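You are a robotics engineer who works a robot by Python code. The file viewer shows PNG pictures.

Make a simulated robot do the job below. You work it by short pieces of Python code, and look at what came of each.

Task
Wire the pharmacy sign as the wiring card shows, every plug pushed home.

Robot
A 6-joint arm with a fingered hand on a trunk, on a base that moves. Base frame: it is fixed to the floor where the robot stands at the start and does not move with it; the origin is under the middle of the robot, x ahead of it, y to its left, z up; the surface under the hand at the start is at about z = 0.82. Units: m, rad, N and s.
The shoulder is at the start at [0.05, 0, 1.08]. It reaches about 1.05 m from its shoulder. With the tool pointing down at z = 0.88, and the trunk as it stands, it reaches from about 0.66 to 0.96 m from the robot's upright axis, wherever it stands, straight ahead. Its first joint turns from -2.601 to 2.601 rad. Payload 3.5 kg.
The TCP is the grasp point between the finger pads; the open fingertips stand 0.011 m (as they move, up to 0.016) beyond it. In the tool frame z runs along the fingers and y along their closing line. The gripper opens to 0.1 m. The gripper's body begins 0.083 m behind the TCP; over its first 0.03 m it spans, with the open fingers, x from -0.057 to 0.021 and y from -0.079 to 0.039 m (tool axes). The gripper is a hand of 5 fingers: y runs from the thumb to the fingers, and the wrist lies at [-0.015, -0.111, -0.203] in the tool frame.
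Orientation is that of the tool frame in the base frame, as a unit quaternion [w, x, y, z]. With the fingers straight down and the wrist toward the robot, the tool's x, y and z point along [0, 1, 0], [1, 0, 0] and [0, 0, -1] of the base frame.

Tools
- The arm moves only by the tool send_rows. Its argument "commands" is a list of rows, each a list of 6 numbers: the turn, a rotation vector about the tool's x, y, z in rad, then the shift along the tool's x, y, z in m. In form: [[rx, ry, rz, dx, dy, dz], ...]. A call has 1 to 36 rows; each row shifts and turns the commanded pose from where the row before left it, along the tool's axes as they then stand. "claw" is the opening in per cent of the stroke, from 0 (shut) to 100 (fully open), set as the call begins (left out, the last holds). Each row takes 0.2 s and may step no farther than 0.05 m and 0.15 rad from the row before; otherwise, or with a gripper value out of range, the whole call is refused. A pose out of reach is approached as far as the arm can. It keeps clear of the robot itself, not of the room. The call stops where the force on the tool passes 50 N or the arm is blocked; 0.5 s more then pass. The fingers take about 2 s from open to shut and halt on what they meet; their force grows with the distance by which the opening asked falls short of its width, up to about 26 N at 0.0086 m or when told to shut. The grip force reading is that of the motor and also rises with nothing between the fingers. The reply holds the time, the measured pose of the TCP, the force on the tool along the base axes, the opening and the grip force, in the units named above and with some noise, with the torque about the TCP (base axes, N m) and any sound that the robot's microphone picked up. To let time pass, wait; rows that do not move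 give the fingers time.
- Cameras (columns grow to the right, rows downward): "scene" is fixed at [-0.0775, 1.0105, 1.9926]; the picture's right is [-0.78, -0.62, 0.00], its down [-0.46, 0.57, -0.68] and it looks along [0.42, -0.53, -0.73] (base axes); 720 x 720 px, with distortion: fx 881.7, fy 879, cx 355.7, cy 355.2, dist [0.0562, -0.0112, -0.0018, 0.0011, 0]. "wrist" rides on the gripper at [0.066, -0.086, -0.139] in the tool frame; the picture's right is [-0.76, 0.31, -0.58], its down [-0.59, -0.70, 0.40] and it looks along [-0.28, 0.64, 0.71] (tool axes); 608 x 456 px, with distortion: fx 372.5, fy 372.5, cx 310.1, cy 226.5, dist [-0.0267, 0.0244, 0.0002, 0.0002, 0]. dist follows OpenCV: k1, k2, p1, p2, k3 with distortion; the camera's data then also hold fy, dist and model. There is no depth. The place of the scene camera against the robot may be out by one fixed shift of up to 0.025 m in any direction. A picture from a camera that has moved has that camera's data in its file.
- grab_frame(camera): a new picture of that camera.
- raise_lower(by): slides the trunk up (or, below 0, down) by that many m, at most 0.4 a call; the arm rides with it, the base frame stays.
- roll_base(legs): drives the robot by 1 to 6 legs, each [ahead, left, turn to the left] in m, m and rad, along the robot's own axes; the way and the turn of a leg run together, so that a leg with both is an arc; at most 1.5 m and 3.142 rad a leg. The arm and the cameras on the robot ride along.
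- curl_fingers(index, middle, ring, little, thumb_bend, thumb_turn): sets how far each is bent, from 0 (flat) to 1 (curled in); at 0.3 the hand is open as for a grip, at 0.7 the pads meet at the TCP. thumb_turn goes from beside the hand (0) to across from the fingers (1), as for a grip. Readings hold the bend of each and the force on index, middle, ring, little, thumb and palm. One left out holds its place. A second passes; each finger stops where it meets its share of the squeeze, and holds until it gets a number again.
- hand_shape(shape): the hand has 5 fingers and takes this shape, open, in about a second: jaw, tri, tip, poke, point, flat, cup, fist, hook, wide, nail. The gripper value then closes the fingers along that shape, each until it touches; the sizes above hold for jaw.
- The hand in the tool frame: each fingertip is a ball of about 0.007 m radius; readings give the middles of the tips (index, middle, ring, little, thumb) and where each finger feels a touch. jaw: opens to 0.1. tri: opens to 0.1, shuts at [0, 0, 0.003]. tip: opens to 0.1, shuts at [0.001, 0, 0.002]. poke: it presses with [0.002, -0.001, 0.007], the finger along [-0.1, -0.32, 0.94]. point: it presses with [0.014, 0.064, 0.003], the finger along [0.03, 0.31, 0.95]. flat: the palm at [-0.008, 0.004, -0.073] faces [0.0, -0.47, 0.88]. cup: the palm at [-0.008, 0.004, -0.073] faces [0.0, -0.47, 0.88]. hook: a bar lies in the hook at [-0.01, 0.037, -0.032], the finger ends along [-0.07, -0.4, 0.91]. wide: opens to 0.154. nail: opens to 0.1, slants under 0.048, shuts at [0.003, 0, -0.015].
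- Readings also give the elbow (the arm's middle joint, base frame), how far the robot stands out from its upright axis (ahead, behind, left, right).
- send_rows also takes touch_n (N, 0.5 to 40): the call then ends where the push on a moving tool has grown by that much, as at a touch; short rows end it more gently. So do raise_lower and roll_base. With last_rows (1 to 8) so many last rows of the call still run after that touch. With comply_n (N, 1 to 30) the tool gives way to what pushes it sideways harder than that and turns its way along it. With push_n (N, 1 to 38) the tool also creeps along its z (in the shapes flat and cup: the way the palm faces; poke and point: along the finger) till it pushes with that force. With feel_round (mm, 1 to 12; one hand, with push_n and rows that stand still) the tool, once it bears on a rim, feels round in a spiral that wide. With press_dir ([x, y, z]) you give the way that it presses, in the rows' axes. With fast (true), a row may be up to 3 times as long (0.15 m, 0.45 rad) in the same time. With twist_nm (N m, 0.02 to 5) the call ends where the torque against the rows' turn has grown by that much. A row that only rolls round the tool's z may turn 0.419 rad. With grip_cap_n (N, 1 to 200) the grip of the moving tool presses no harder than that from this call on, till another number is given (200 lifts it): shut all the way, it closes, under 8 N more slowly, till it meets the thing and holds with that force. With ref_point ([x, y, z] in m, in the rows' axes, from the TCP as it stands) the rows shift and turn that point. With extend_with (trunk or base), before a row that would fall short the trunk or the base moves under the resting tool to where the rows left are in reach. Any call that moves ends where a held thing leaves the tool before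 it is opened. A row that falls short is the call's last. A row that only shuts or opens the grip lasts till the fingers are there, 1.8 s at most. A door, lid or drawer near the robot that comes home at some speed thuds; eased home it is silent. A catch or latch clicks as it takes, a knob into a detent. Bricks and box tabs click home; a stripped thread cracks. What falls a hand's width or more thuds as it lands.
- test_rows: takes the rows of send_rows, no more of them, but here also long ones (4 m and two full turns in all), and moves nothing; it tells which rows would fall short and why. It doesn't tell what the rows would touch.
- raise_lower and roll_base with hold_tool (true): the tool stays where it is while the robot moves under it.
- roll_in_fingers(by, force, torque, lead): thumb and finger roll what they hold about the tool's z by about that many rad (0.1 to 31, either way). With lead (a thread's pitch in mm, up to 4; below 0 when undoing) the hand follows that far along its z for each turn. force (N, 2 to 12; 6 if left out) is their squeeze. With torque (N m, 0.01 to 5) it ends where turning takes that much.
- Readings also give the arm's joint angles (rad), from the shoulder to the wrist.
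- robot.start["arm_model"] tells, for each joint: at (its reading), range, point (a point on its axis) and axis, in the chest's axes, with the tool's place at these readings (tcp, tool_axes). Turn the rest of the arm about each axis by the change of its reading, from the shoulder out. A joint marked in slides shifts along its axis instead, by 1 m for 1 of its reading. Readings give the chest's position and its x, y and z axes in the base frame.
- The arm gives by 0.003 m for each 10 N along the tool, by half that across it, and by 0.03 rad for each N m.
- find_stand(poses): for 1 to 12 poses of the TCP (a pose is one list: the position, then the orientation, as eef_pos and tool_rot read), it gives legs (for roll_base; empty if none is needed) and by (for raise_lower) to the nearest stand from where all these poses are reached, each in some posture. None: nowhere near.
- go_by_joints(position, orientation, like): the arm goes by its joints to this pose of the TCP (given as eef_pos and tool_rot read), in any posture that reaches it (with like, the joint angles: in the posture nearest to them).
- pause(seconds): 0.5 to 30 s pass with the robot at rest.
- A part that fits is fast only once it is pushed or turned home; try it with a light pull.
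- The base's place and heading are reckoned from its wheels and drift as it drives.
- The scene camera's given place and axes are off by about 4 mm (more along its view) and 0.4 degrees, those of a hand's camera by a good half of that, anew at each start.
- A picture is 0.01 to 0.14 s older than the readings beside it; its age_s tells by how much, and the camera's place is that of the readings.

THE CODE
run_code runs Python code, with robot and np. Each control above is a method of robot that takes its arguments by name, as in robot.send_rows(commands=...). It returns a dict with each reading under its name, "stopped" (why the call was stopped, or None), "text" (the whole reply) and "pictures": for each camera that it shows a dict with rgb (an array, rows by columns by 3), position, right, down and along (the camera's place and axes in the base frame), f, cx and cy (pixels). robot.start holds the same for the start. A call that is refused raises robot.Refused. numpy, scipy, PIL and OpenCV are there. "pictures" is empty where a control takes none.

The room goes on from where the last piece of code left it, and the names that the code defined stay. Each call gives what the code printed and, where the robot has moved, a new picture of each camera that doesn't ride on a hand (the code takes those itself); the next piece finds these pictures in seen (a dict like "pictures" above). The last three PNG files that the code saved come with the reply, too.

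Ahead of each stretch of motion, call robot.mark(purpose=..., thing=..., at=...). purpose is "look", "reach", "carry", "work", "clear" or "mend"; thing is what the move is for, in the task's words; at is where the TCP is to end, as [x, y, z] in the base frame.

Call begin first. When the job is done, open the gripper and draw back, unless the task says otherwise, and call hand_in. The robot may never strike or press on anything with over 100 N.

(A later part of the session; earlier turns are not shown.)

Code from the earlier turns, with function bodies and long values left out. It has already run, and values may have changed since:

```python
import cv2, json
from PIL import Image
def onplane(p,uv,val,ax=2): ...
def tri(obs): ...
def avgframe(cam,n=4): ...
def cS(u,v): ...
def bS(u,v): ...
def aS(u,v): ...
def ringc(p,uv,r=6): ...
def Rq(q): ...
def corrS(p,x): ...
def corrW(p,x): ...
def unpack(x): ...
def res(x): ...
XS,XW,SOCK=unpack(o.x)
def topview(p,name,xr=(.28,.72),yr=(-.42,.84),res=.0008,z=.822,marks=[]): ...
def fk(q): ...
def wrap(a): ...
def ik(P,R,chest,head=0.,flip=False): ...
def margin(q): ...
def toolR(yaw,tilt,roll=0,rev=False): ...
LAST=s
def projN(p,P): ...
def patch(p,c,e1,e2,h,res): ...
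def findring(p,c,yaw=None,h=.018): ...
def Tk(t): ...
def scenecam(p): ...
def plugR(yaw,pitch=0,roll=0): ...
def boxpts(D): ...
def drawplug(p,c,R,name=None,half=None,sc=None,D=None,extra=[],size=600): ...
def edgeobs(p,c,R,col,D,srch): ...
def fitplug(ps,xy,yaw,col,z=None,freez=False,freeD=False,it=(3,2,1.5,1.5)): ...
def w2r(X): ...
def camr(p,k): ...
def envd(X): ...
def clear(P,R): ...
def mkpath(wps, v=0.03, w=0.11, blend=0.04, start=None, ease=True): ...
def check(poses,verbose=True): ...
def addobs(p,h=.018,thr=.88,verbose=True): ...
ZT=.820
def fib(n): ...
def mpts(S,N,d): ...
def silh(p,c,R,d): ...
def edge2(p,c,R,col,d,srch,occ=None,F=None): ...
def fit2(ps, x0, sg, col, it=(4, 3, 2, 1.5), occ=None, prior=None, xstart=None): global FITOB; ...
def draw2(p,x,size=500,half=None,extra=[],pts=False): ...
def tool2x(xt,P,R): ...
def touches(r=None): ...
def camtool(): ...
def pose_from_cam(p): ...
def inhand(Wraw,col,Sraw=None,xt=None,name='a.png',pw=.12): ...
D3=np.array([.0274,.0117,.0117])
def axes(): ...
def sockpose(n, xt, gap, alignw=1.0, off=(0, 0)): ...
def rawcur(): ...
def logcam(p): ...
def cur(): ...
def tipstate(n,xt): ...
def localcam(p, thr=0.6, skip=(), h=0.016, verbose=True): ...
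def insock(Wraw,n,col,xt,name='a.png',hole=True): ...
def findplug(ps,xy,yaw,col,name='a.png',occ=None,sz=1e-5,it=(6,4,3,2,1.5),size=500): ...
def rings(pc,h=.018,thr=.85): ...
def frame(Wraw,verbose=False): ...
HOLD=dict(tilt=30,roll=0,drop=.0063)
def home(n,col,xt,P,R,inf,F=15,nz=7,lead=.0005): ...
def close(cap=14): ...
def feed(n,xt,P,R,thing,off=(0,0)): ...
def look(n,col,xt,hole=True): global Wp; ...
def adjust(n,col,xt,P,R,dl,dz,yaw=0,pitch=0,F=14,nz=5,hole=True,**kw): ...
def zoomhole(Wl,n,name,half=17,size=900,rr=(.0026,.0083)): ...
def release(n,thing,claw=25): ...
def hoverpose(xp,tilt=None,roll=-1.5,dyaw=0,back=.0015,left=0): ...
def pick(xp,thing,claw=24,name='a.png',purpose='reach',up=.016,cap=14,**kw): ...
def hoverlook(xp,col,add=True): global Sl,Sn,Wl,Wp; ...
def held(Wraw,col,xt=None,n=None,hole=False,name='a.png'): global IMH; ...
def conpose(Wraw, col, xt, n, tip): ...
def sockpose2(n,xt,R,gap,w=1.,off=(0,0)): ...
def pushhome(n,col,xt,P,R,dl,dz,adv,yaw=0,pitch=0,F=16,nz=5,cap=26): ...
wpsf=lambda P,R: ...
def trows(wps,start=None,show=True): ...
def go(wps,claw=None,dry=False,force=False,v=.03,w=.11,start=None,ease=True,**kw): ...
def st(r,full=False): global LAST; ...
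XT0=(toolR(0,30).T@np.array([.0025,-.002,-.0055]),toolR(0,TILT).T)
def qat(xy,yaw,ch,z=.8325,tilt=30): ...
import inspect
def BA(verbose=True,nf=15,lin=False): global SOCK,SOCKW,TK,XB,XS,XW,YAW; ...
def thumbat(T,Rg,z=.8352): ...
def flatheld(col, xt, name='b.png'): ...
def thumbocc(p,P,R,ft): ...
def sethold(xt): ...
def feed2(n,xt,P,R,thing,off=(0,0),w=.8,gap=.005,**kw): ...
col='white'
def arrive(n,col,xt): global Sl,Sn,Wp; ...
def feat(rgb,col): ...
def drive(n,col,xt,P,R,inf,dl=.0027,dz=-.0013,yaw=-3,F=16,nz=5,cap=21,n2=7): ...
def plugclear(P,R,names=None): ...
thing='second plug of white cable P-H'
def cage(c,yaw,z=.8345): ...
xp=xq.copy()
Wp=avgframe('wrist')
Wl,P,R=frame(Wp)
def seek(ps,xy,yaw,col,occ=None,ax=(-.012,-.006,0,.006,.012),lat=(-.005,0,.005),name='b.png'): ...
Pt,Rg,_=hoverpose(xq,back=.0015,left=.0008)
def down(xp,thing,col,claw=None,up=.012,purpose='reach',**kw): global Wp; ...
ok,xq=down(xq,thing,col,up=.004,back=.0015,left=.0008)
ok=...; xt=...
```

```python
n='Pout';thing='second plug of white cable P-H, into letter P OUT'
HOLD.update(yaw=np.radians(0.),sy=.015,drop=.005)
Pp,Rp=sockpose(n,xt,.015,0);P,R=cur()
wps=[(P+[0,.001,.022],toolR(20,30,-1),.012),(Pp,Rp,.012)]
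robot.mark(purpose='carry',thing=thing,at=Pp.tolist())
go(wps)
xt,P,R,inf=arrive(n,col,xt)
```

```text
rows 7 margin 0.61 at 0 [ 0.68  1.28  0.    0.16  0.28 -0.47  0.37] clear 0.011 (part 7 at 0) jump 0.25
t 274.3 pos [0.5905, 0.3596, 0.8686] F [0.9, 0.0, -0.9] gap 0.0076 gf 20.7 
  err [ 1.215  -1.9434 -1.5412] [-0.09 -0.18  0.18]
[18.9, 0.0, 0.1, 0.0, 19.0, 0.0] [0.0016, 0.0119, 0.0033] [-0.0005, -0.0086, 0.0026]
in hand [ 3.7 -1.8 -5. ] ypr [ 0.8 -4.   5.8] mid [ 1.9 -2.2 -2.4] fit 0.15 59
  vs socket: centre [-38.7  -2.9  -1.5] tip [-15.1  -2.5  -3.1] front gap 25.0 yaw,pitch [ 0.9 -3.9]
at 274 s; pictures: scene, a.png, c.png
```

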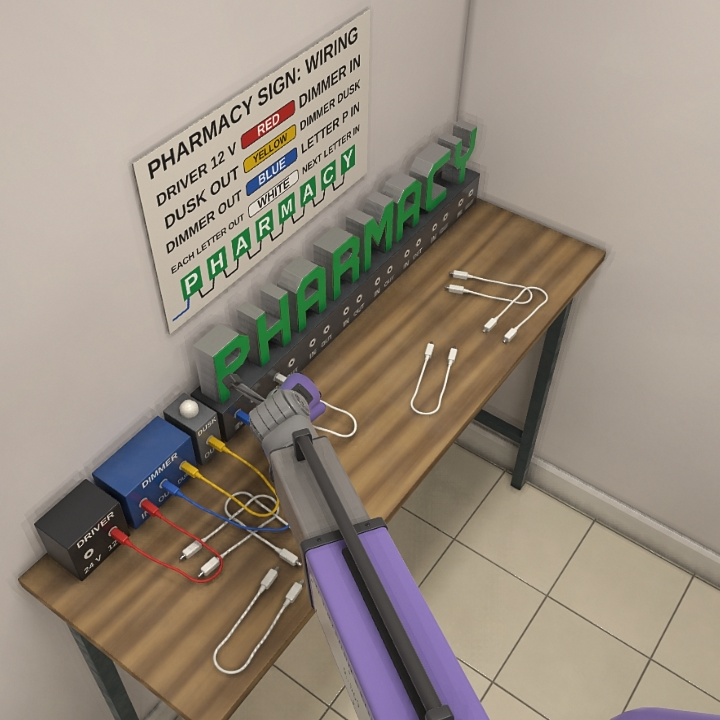

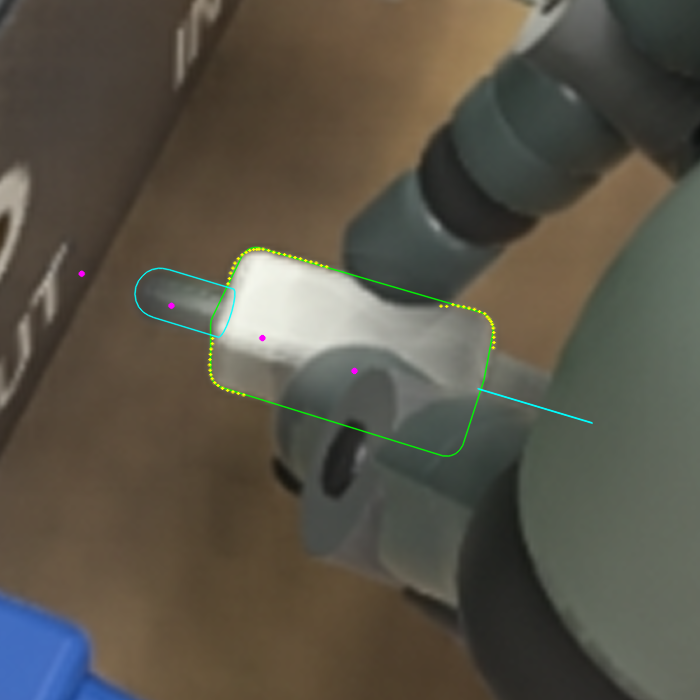

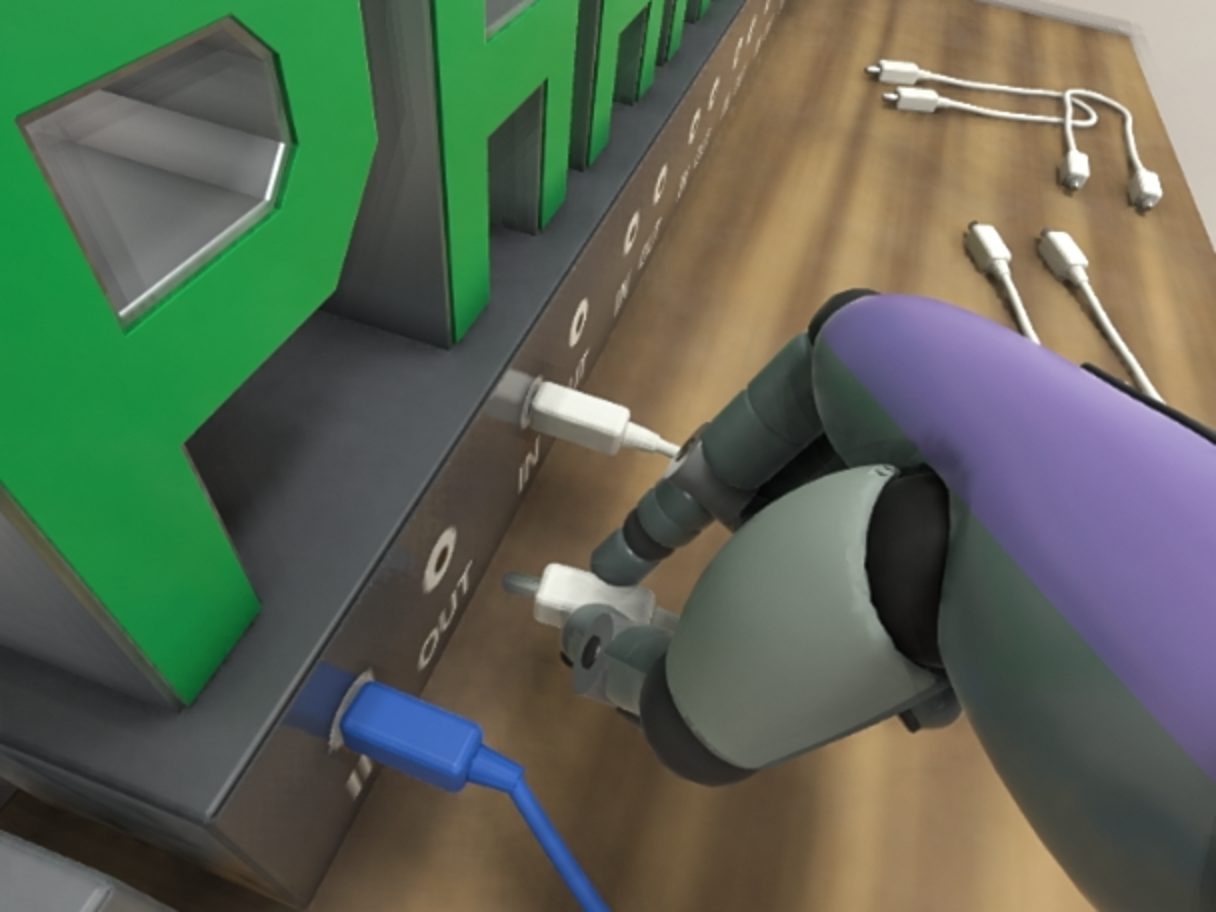

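```python
src=inspect.getsource(held).replace("M[2,0]/.2,","M[2,0]/(.2 if hole else HOLD['sp']),")
exec(src);HELDSRC=src
HOLD.update(yaw=np.radians(2.5),sy=.03,sp=.02)
xt,P,R,inf=held(Wp,col,xt,n,name=None)
feed2(n,xt,P,R,thing,w=1.)
xt,P,R,inf=look(n,col,xt,False)
```

```text
in hand [ 3.7 -1.8 -5. ] ypr [ 3.2 -0.3  2.7] mid [ 1.9 -2.2 -2.4] fit 0.17 57
  vs socket: centre [-38.7  -2.9  -1.5] tip [-15.1  -1.5  -1.5] front gap 25.1 yaw,pitch [ 3.3 -0.1]
rows 11 margin 0.67 at 0 [ 0.55  1.33  0.    0.15 -0.51 -0.63  1.49] clear 0.025 (part 2 at 10) jump 0.03
t 276.7 pos [0.6062, 0.3636, 0.8704] F [0.4, 0.9, -0.4] gap 0.0144 gf 20.7 STOP stopped in row 10: the force on the tool changed by as much as
  err [-5.774  -0.2937  1.3284] [ 0.13  0.22 -0.02]
[19.8, 0.0, 0.1, 0.1, 20.3, 0.0] [0.0016, 0.0119, 0.0033] [0.0008, -0.0089, 0.0018]
in hand [ 4.  -1.6 -5. ] ypr [2.1 0.  2.3] mid [ 1.9 -1.9 -1. ] fit 0.16 56
  vs socket: centre [-21.2   0.2   1.3] tip [ 2.5 -0.3  1.4] front gap 7.5 yaw,pitch [-1.1  0.1]
at 277 s; pictures: scene, a.png
```

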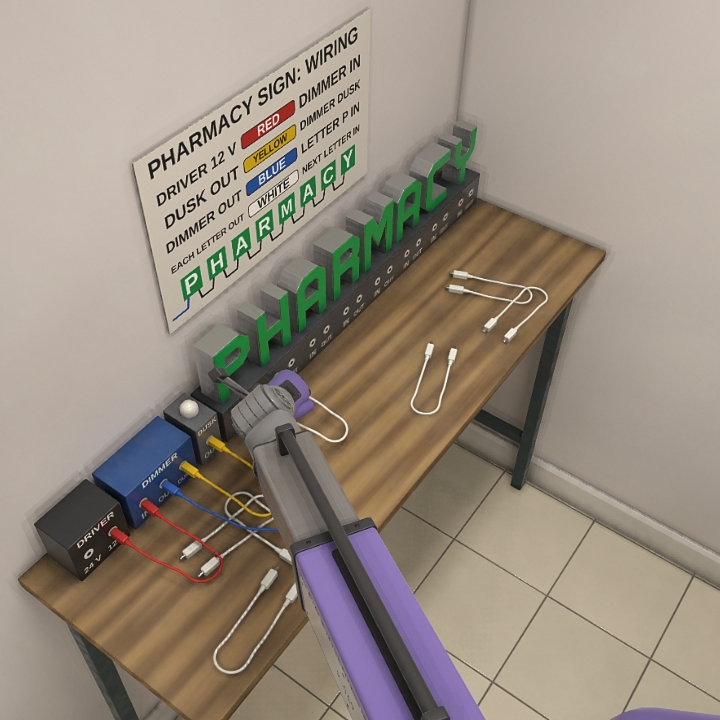

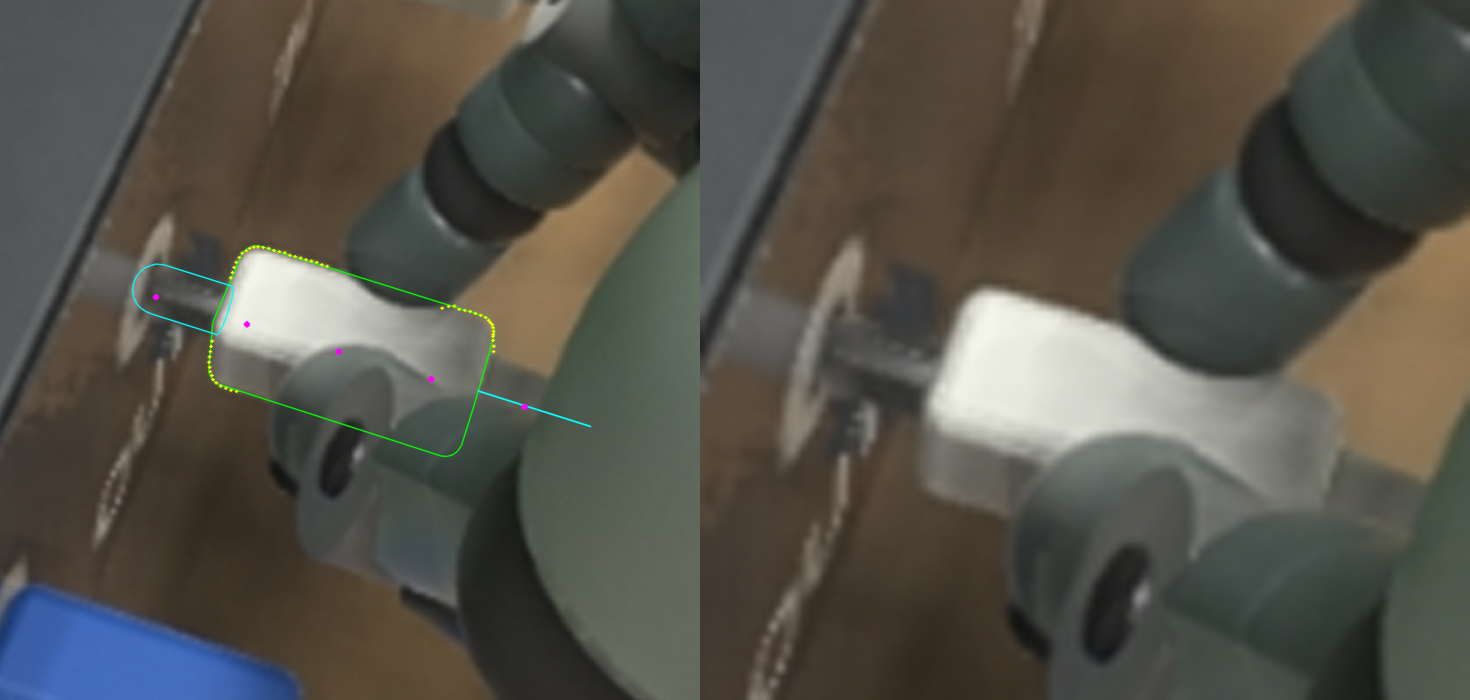

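```python
snap,xt,P,R,inf=drive(n,col,xt,P,R,inf,dl=.0023,yaw=-2.5);print(snap)
```

```text
t 279.7 pos [0.6185, 0.3657, 0.8727] F [-15.7, 0.4, 4.5] gap 0.0083 gf 21.0 
    mean force: [-12.89, -1.1, 3.96] | heard: snap
[18.7, 0.0, 0.1, 0.0, 19.1, 0.0] [0.0008, 0.013, 0.0026] [-0.0005, -0.0084, 0.0016]
in hand [ 5.8 -2.6 -5.6] ypr [ 2.7 -5.2  8.7] mid [ 1.4 -3.3 -2.4] fit 0.3 51
  vs socket: centre [-9.   0.6  1. ] tip [14.5 -0.7 -1.2] front gap -4.6 yaw,pitch [-3.2 -5.2]
True
at 280 s; pictures: scene, a.png
```

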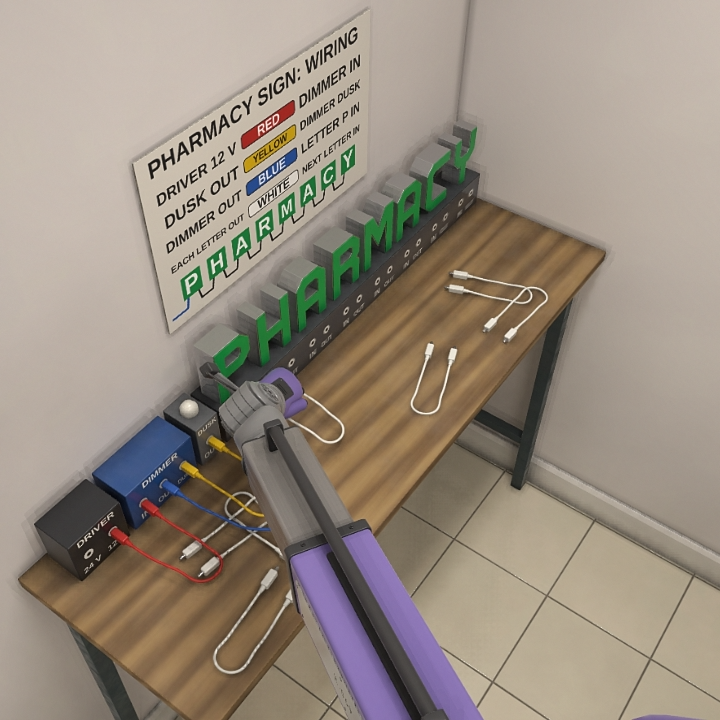

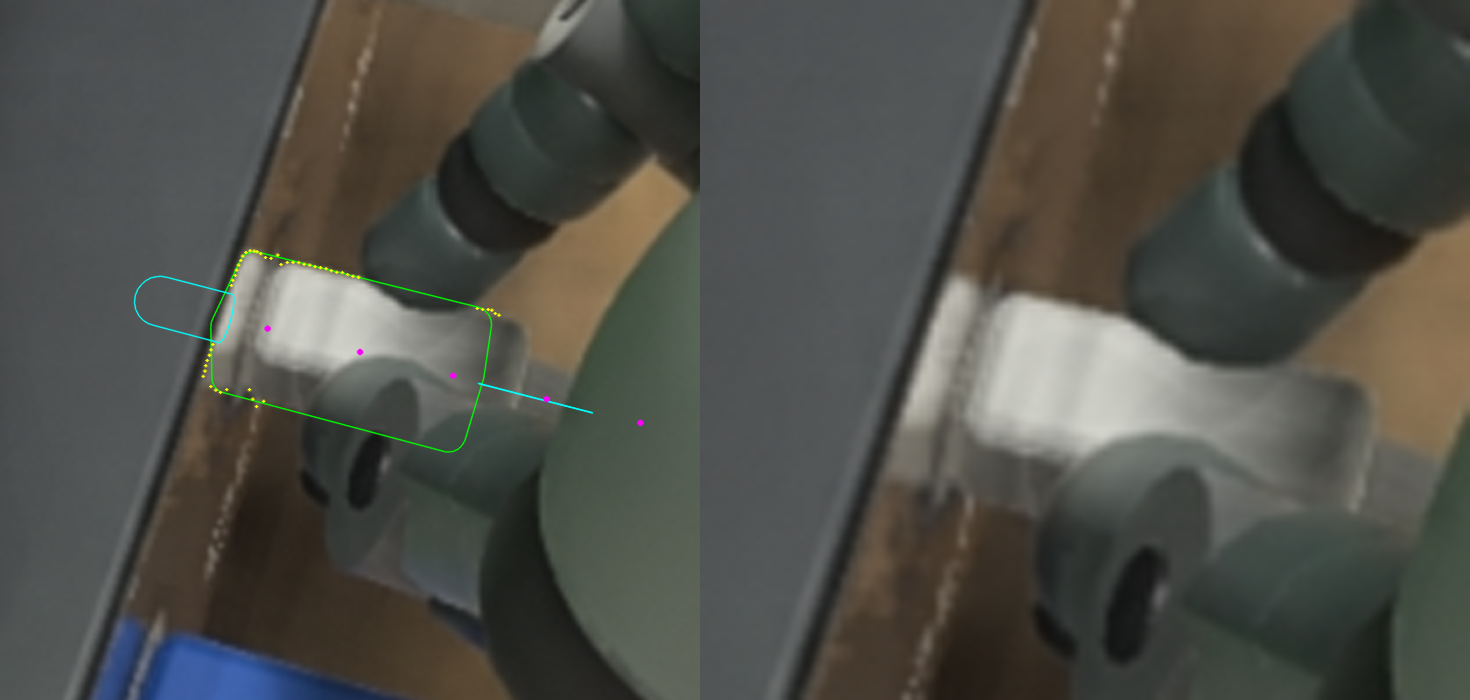

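```python
Sn=avgframe('scene',6);Sl=scenecam(Sn)
xA=seek([Sl],(.41,.576),-83,'white',ax=(-.005,0,.005),lat=(-.004,0,.004))
ch=np.array(LAST['chest position'])
for y in (-85,-80,-75,-70):print(y,qat(xA[:2],y,ch),qat(xA[:2]+[0,.03],y,ch,z=.862))
for z in (1.0,1.1,1.15,1.21):print(z,[qat(xy,y,ch,z=z)[1] for xy,y in [((.42,.62),-70),((.45,.6),-50),((.5,.5),-30),((.56,.35),-10),((.62,.21),0),((.52,.23),0)]])
topview(Sl,'a.png',xr=(.30,.70),yr=(.15,.80),res=.0005)
```

```text
plug [0.4105 0.5755 0.8258] yaw -81.7 0.06 47
-85 (array([ 0.16,  1.25,  0.  ,  0.12, -0.58, -1.82,  3.1 ]), np.float64(-0.1)) (array([ 0.1 ,  1.3 ,  0.  ,  0.11, -0.56, -1.89,  3.12]), np.float64(-0.11))
-80 (array([ 0.14,  1.25,  0.  ,  0.11, -0.62, -1.78,  3.04]), np.float64(-0.04)) (array([ 0.09,  1.29,  0.  ,  0.1 , -0.6 , -1.84,  3.06]), np.float64(-0.06))
-75 (array([ 0.13,  1.24,  0.  ,  0.1 , -0.65, -1.73,  2.99]), np.float64(0.02)) (array([ 0.08,  1.29,  0.  ,  0.08, -0.63, -1.8 ,  3.  ]), np.float64(0.0))
-70 (array([ 0.12,  1.23,  0.  ,  0.08, -0.69, -1.67,  2.93]), np.float64(0.07)) (array([ 0.07,  1.28,  0.  ,  0.07, -0.67, -1.75,  2.94]), np.float64(0.06))
1.0 [np.float64(0.05), np.float64(0.17), np.float64(0.23), np.float64(0.61), np.float64(0.43), np.float64(0.79)]
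1.1 [np.float64(-0.09), np.float64(0.16), np.float64(0.26), np.float64(0.64), np.float64(0.4), np.float64(0.71)]
1.15 [np.float64(-0.15), np.float64(0.1), np.float64(0.31), np.float64(0.62), np.float64(0.37), np.float64(0.64)]
1.21 [np.float64(-0.22), np.float64(0.03), np.float64(0.39), np.float64(0.53), np.float64(0.3), np.float64(0.55)]
at 280 s; pictures: b.png, a.png
```

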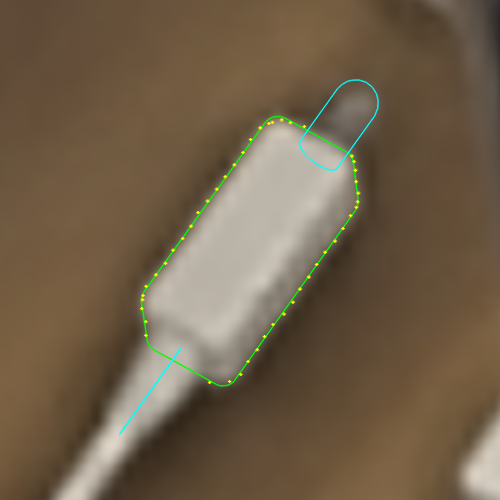

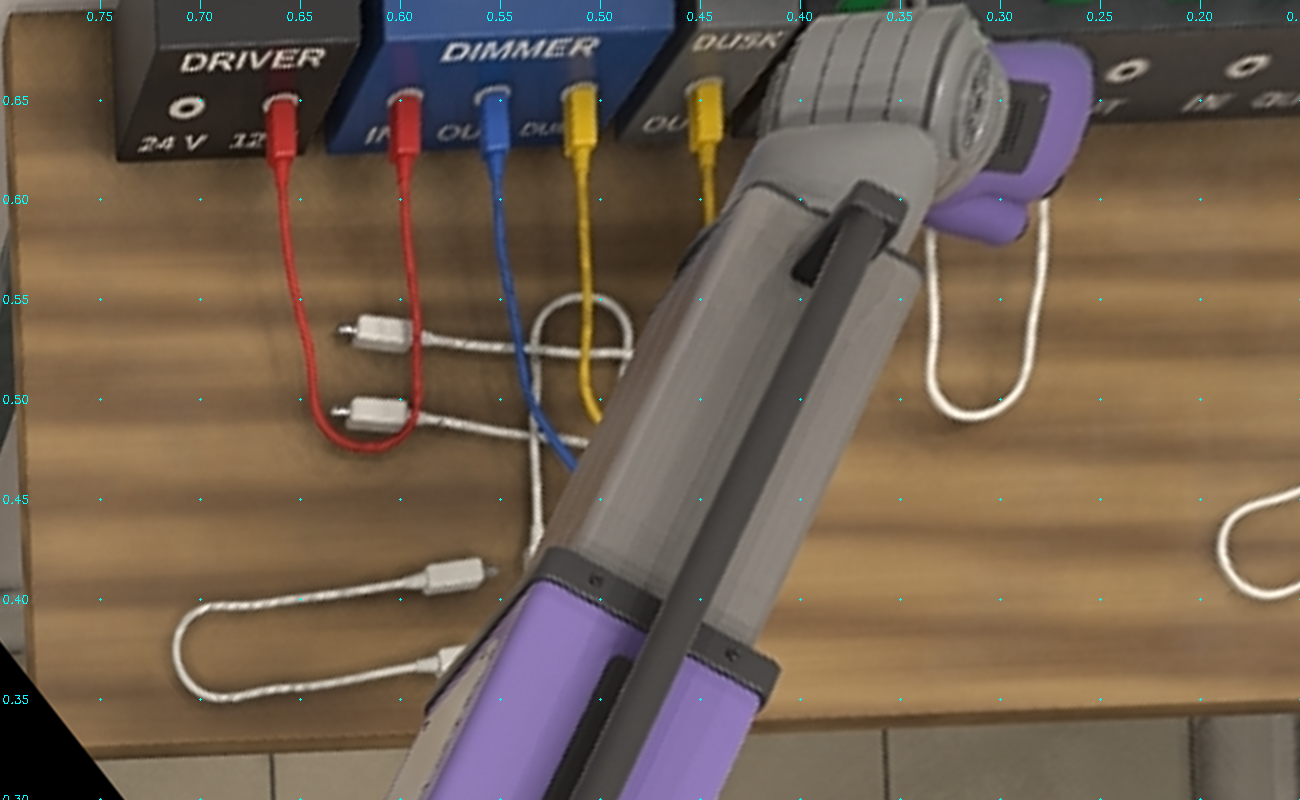

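```python
Pt,Rg,Ph=hoverpose(xA,dyaw=8.5);P,R=cur()
wps=[(P+[-.022,0,.036],R,.02),(np.array([.52,.46,.935]),toolR(-25,30),.04),(np.array([.42,.595,.895]),toolR(-66,30),.04),(Ph,Rg,.02)]
if go(wps,dry=True):
    release('Pout',thing)
    thing='first plug of white cable H-A'
    robot.mark(purpose='reach',thing=thing,at=Pt.tolist())
    go(wps,claw=26,w=.13);print(LAST['fingertips'][0],LAST['fingertips'][4])
    xp=hoverlook(xA,col)
```

```text
rows 17 margin 0.03 at 16 [ 0.07  1.28  0.    0.08 -0.65 -1.8   2.97] clear 0.022 (part 2 at 0) jump 0.15
t 281.0 pos [0.6177, 0.3653, 0.8694] F [0.0, -0.5, -0.1] gap 0.0267 gf 0.0 
    mean force: [-0.53, -0.84, 1.25]
[-0.0005, 0.0213, 0.0037] [-0.0001, -0.0193, 0.0021] [0.0, 0.1, 0.0, 0.1, 1.8, 0.0]
t 282.4 pos [0.6173, 0.3655, 0.8692] F [-1.4, -5.3, 1.5] gap 0.0263 gf 0.0 
    mean force: [-1.07, -3.35, 1.44]
[0.0, 0.0, 0.0, 0.1, 4.8, 0.1]
rows 15 margin 0.03 at 14 [ 0.07  1.28  0.    0.08 -0.65 -1.8   2.97] clear 0.021 (part 2 at 0) jump 0.16
t 285.8 pos [0.4069, 0.6089, 0.8587] F [-0.4, -0.2, -0.1] gap 0.0254 gf 0.0 
  err [ 1.7284  1.9591 -2.5592] [-0.49 -0.26  0.07]
[-0.0004, 0.0199, 0.0038] [-0.0003, -0.0208, 0.0026]
plug [0.4101 0.5754 0.8258] yaw -81.3 0.39 110
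at 286 s; pictures: scene, c.png, a.png
```

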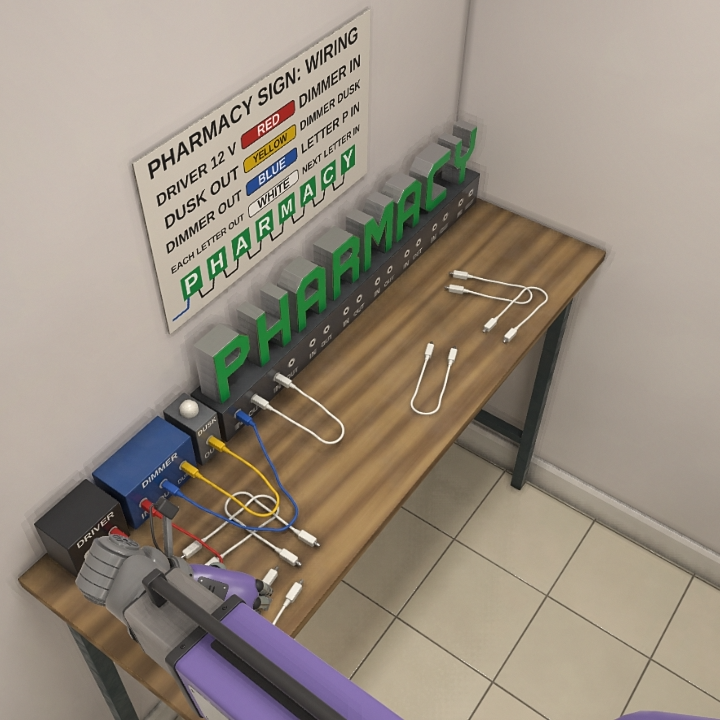

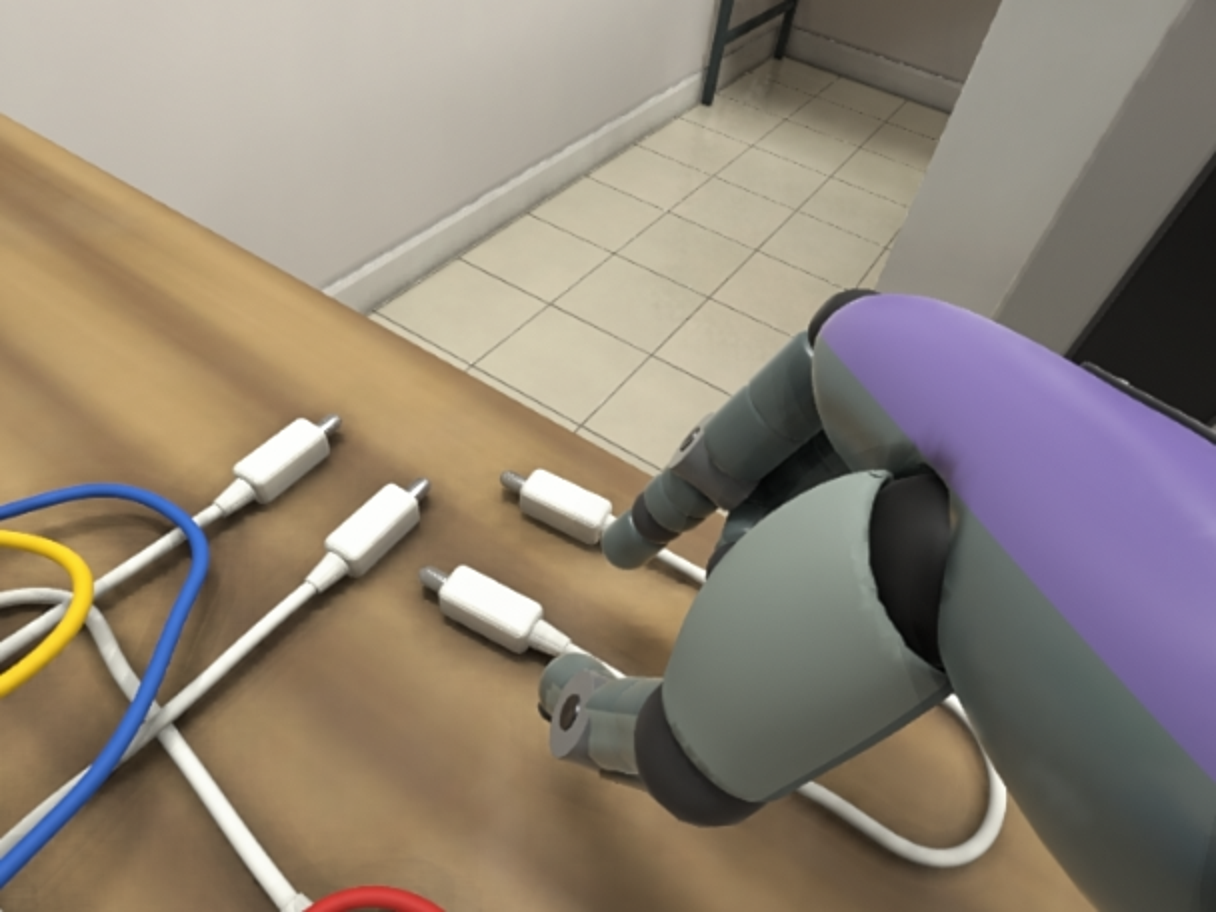

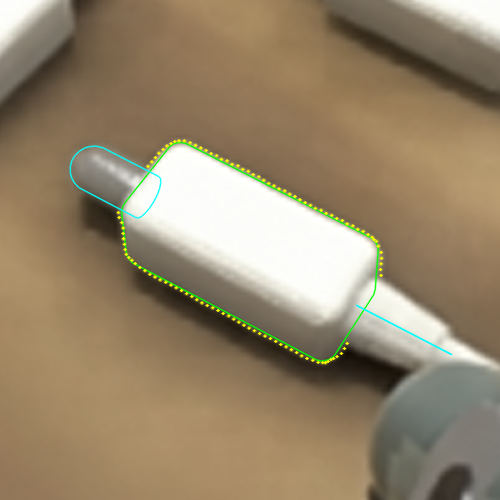

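```python
ok,xq=down(xp,thing,col,up=.014,back=.0015,left=.0008,dyaw=8.5)
if ok:
    ok=close(21);xt=flatheld(col,XT0,'c.png')
```

```text
rows 13 margin 0.02 at 0 [ 0.07  1.27  0.    0.08 -0.66 -1.79  2.98] clear 0.003 (part 7 at 12) jump 0.01
t 288.9 pos [0.4073, 0.578, 0.8341] F [0.0, 0.2, 0.1] gap 0.0256 gf 0.1 STOP stopped in row 12: the force on the tool changed by as much as
  err [-1.3917 -0.2792  6.7913] [-0.05  0.1  -0.24]
plug [0.41   0.576  0.8258] yaw -81.3 0.18 87
z 0.8338 hand off [ 0.7 -1.4  0.8] dyaw -0.0 [0.1, 0.0, 0.0, 0.0, 0.0, 0.1] [-0.0004, 0.0199, 0.0038] [-0.0003, -0.0208, 0.0026]
t 291.3 pos [0.4078, 0.5792, 0.8329] F [-0.8, -0.3, 3.6] gap 0.0072 gf 20.9 
[20.9, 0.0, 0.0, 0.0, 21.1, 0.0] [0.0007, 0.0111, 0.0027] [-0.0008, -0.0094, 0.0013]
flat in hand [ 2.1 -1.5 -5.3] ypr [ 4.8 -0.1  1.3] z 0.8269 0.14 55
at 291 s; pictures: scene, b.png, c.png
```

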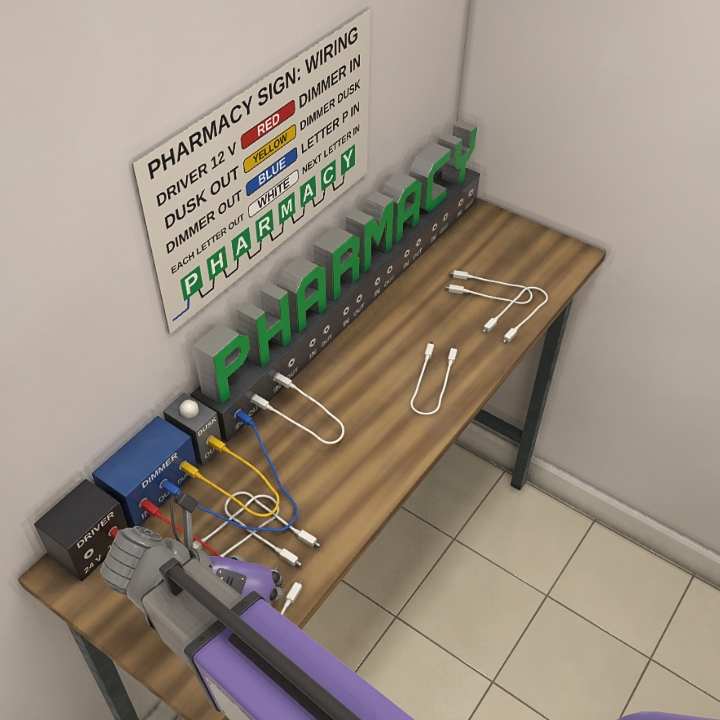

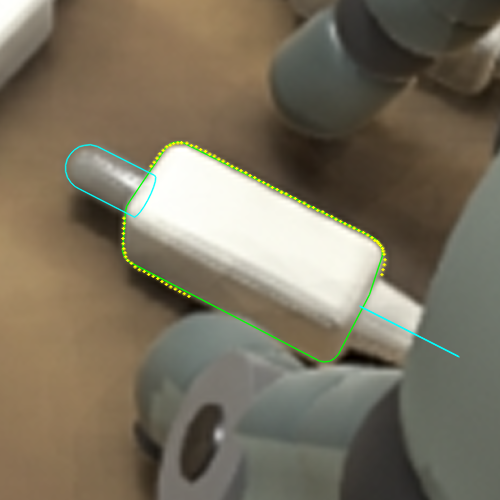

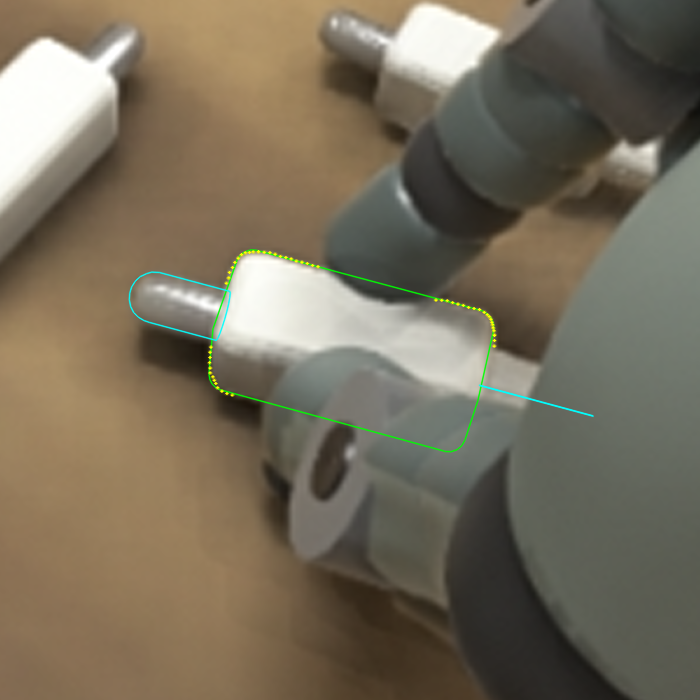

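```python
P,R=cur();n='Hout';thing='white cable H-A, first plug into letter H OUT'
wps=[(P+[0,.002,.03],toolR(-71,30,-1),.015),(np.array([.415,.59,1.0]),toolR(-56,30),.035),(np.array([.44,.565,1.17]),toolR(-36,30),.04),(np.array([.52,.40,1.205]),toolR(-14,30),.04),(np.array([.595,.25,1.19]),toolR(0,30),.03),(np.array([.615,.205,1.15]),toolR(2,30),.015)]
robot.mark(purpose='carry',thing=thing,at=sockpose(n,xt,.016,0)[0].tolist())
go(wps);print(LAST['finger forces'])
Sn=avgframe('scene',1);Sl=scenecam(Sn);Wp=avgframe('wrist',1);Image.fromarray(Wp['rgb']).resize((1216,912),Image.BICUBIC).save('c.png')
```

```text
rows 28 margin 0.02 at 9 [ 0.11  1.74  0.    0.   -0.82 -1.74  2.26] clear 0.011 (part 7 at 0) jump 0.12
t 298.2 pos [0.6141, 0.2036, 1.147] F [-0.6, -0.4, -0.2] gap 0.0068 gf 21.1 
  err [-0.5055 -1.4717 -2.8798] [0.5  0.14 0.24]
[19.9, 0.0, 0.0, 0.0, 19.9, 0.1]
at 299 s; pictures: scene, c.png
```

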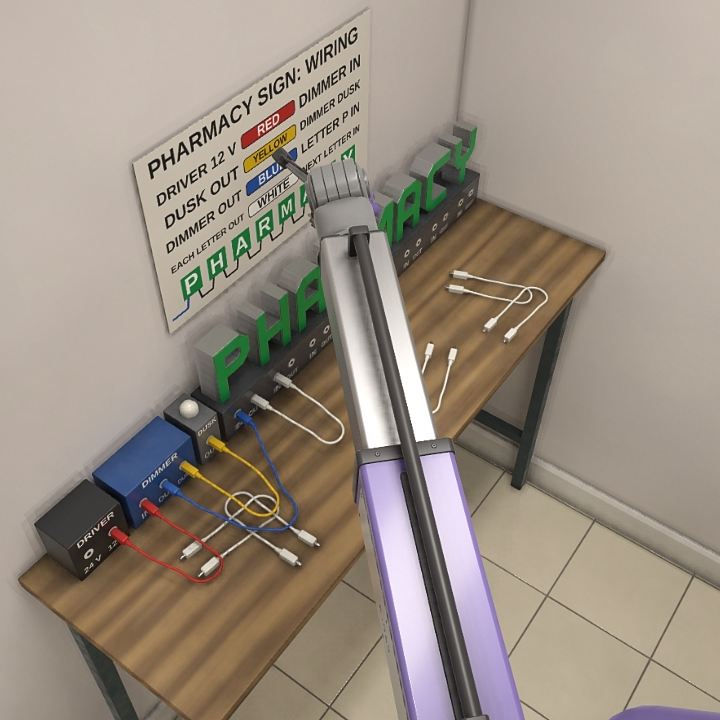

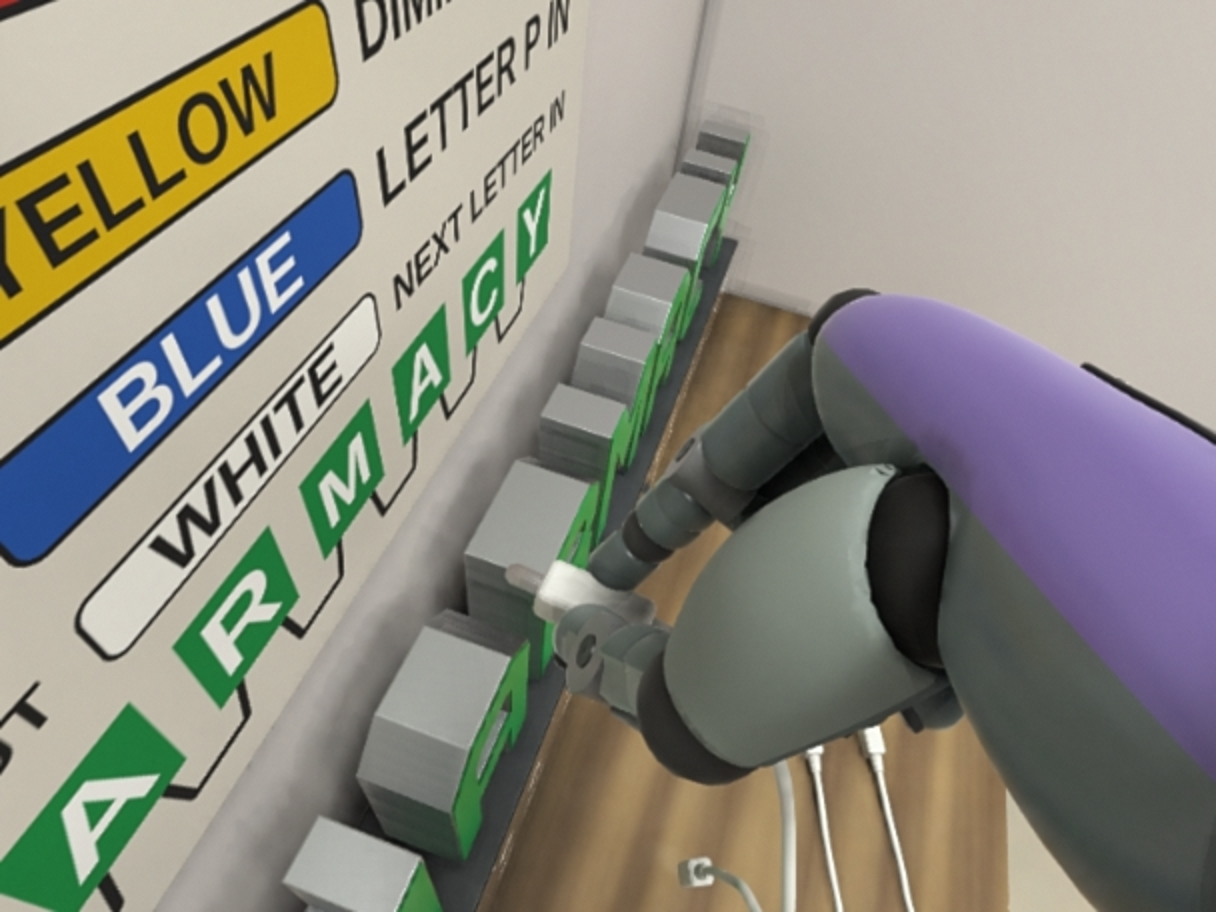

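```python
Wp=avgframe('wrist',4);Wl=corrW(Wp,XW)
c=cv2.resize(np.ascontiguousarray(Wp['rgb'][376:456,325:425]),None,fx=10,fy=10,interpolation=cv2.INTER_LANCZOS4);Image.fromarray(c).save('a.png')
for z in (.83,.86,.9,.95,1.0):
    q=onplane(Wl,(347.5,435.5),z);print(q.round(3),'px for 11.7mm',Wl['f']*.0117/((q-Wl['position'])@Wl['along']))
print(Wl['position'])
```

```text
[0.537 0.171 0.83 ] px for 11.7mm 10.22738731912357
[0.541 0.178 0.86 ] px for 11.7mm 10.920283813653265
[0.546 0.188 0.9  ] px for 11.7mm 12.00469373473473
[0.553 0.2   0.95 ] px for 11.7mm 13.705990141142847
[0.559 0.213 1.   ] px for 11.7mm 15.969122487721833
[0.6003 0.2875 1.3028]
at 300 s; pictures: a.png
```

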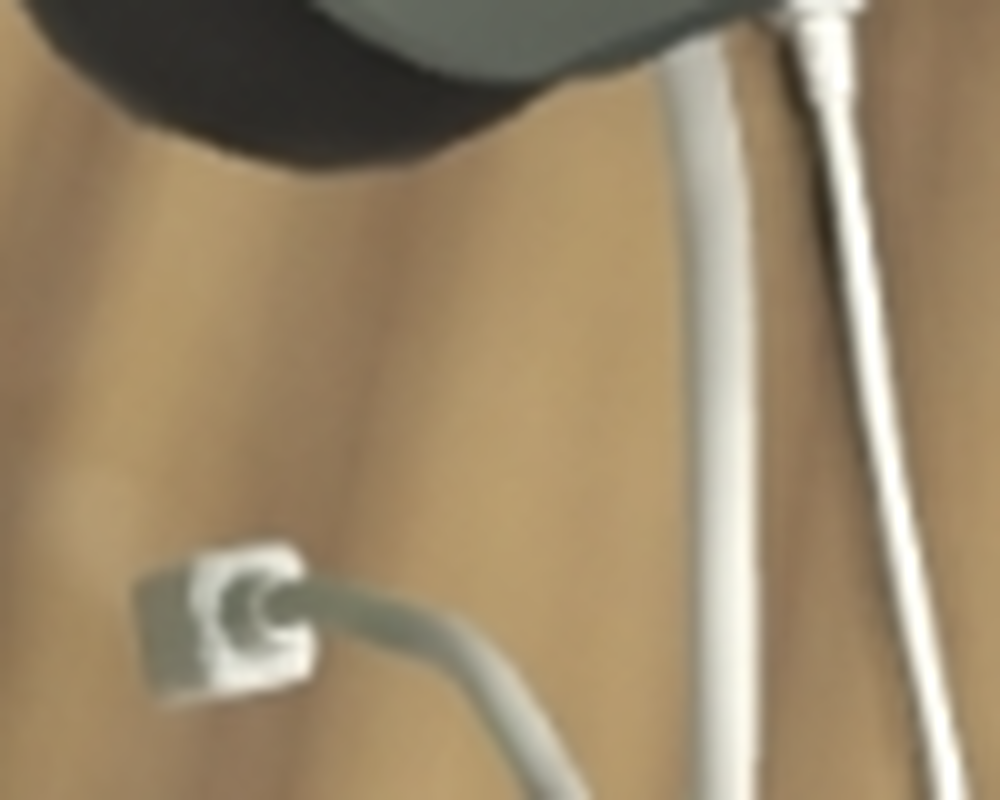

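```python
wps=[(np.array([.612,.20,1.105]),toolR(2,30),.015),(np.array([.56,.205,1.04]),toolR(2,30),.02),(np.array([.54,.225,.96]),toolR(2,30),.025)]
go(wps);print(LAST['finger forces'])
Wp=avgframe('wrist',2);Image.fromarray(Wp['rgb']).resize((1216,912),Image.BICUBIC).save('c.png')
```

```text
rows 13 margin 0.37 at 0 [ 0.72  1.74  0.    0.26 -0.19 -0.96  1.04] clear 0.080 (part 2 at 0) jump 0.04
t 302.9 pos [0.5402, 0.2259, 0.9597] F [-0.3, -0.5, -0.2] gap 0.0068 gf 20.4 
  err [ 0.7312  0.8678 -0.9576] [-0.18  0.08 -0.3 ]
[20.1, 0.0, 0.0, 0.0, 20.1, 0.0]
at 303 s; pictures: scene, c.png
```

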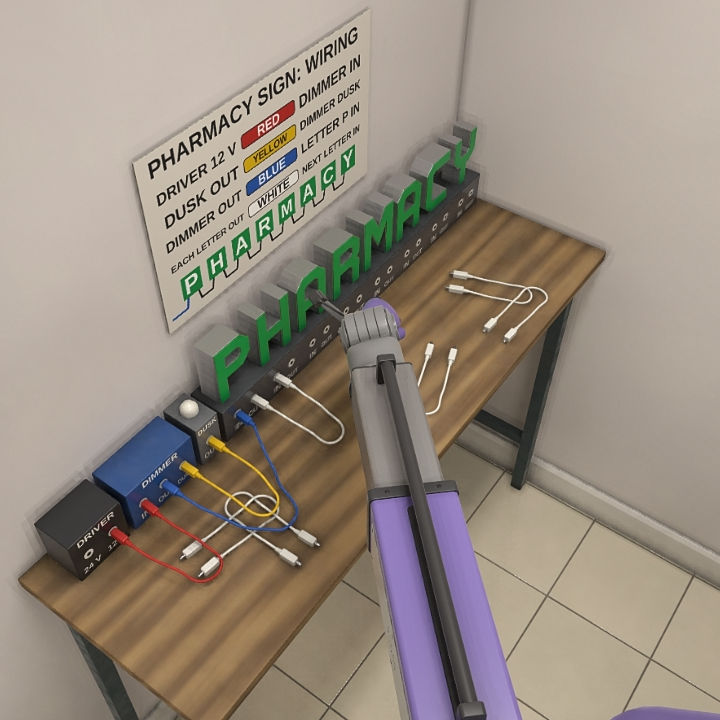

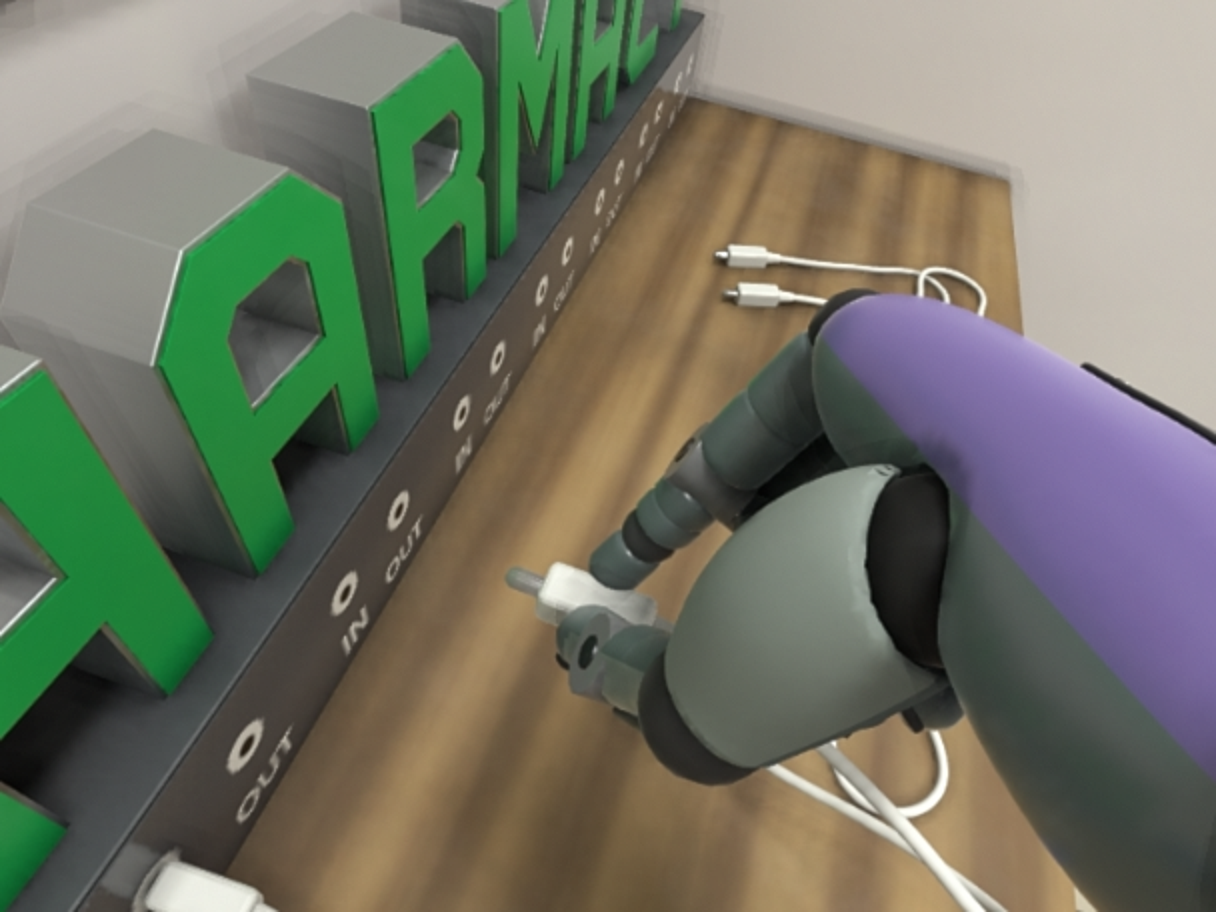

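```python
Pp,Rp=sockpose(n,xt,.016,.5)
go([(np.array([.56,.258,.895]),Rp,.025),(Pp,Rp,.015)])
HOLD.update(yaw=np.radians(2.5),sy=.03,sp=.03,drop=.0053)
xt,P,R,inf=arrive(n,col,xt)
```

```text
rows 9 margin 0.62 at 8 [ 0.66  1.35  0.    0.21 -0.41 -0.61  1.34] clear 0.042 (part 2 at 8) jump 0.06
t 305.5 pos [0.596, 0.2639, 0.8727] F [0.8, 0.6, -0.2] gap 0.0068 gf 21.3 
  err [ 0.786  -0.5062  0.0438] [ 0.2  -0.14  0.31]
[20.1, 0.1, 0.0, 0.0, 20.0, 0.0] [0.0007, 0.0111, 0.0027] [0.0005, -0.0088, 0.0014]
in hand [ 3.2 -1.5 -5.3] ypr [-1.2  1.6  0.3] mid [ 1.4 -1.4 -1.9] fit 0.19 56
  vs socket: centre [-37.8  -1.4   0.6] tip [-14.1  -2.8   1.4] front gap 24.1 yaw,pitch [-3.3  1.8]
at 306 s; pictures: scene, a.png, c.png
```

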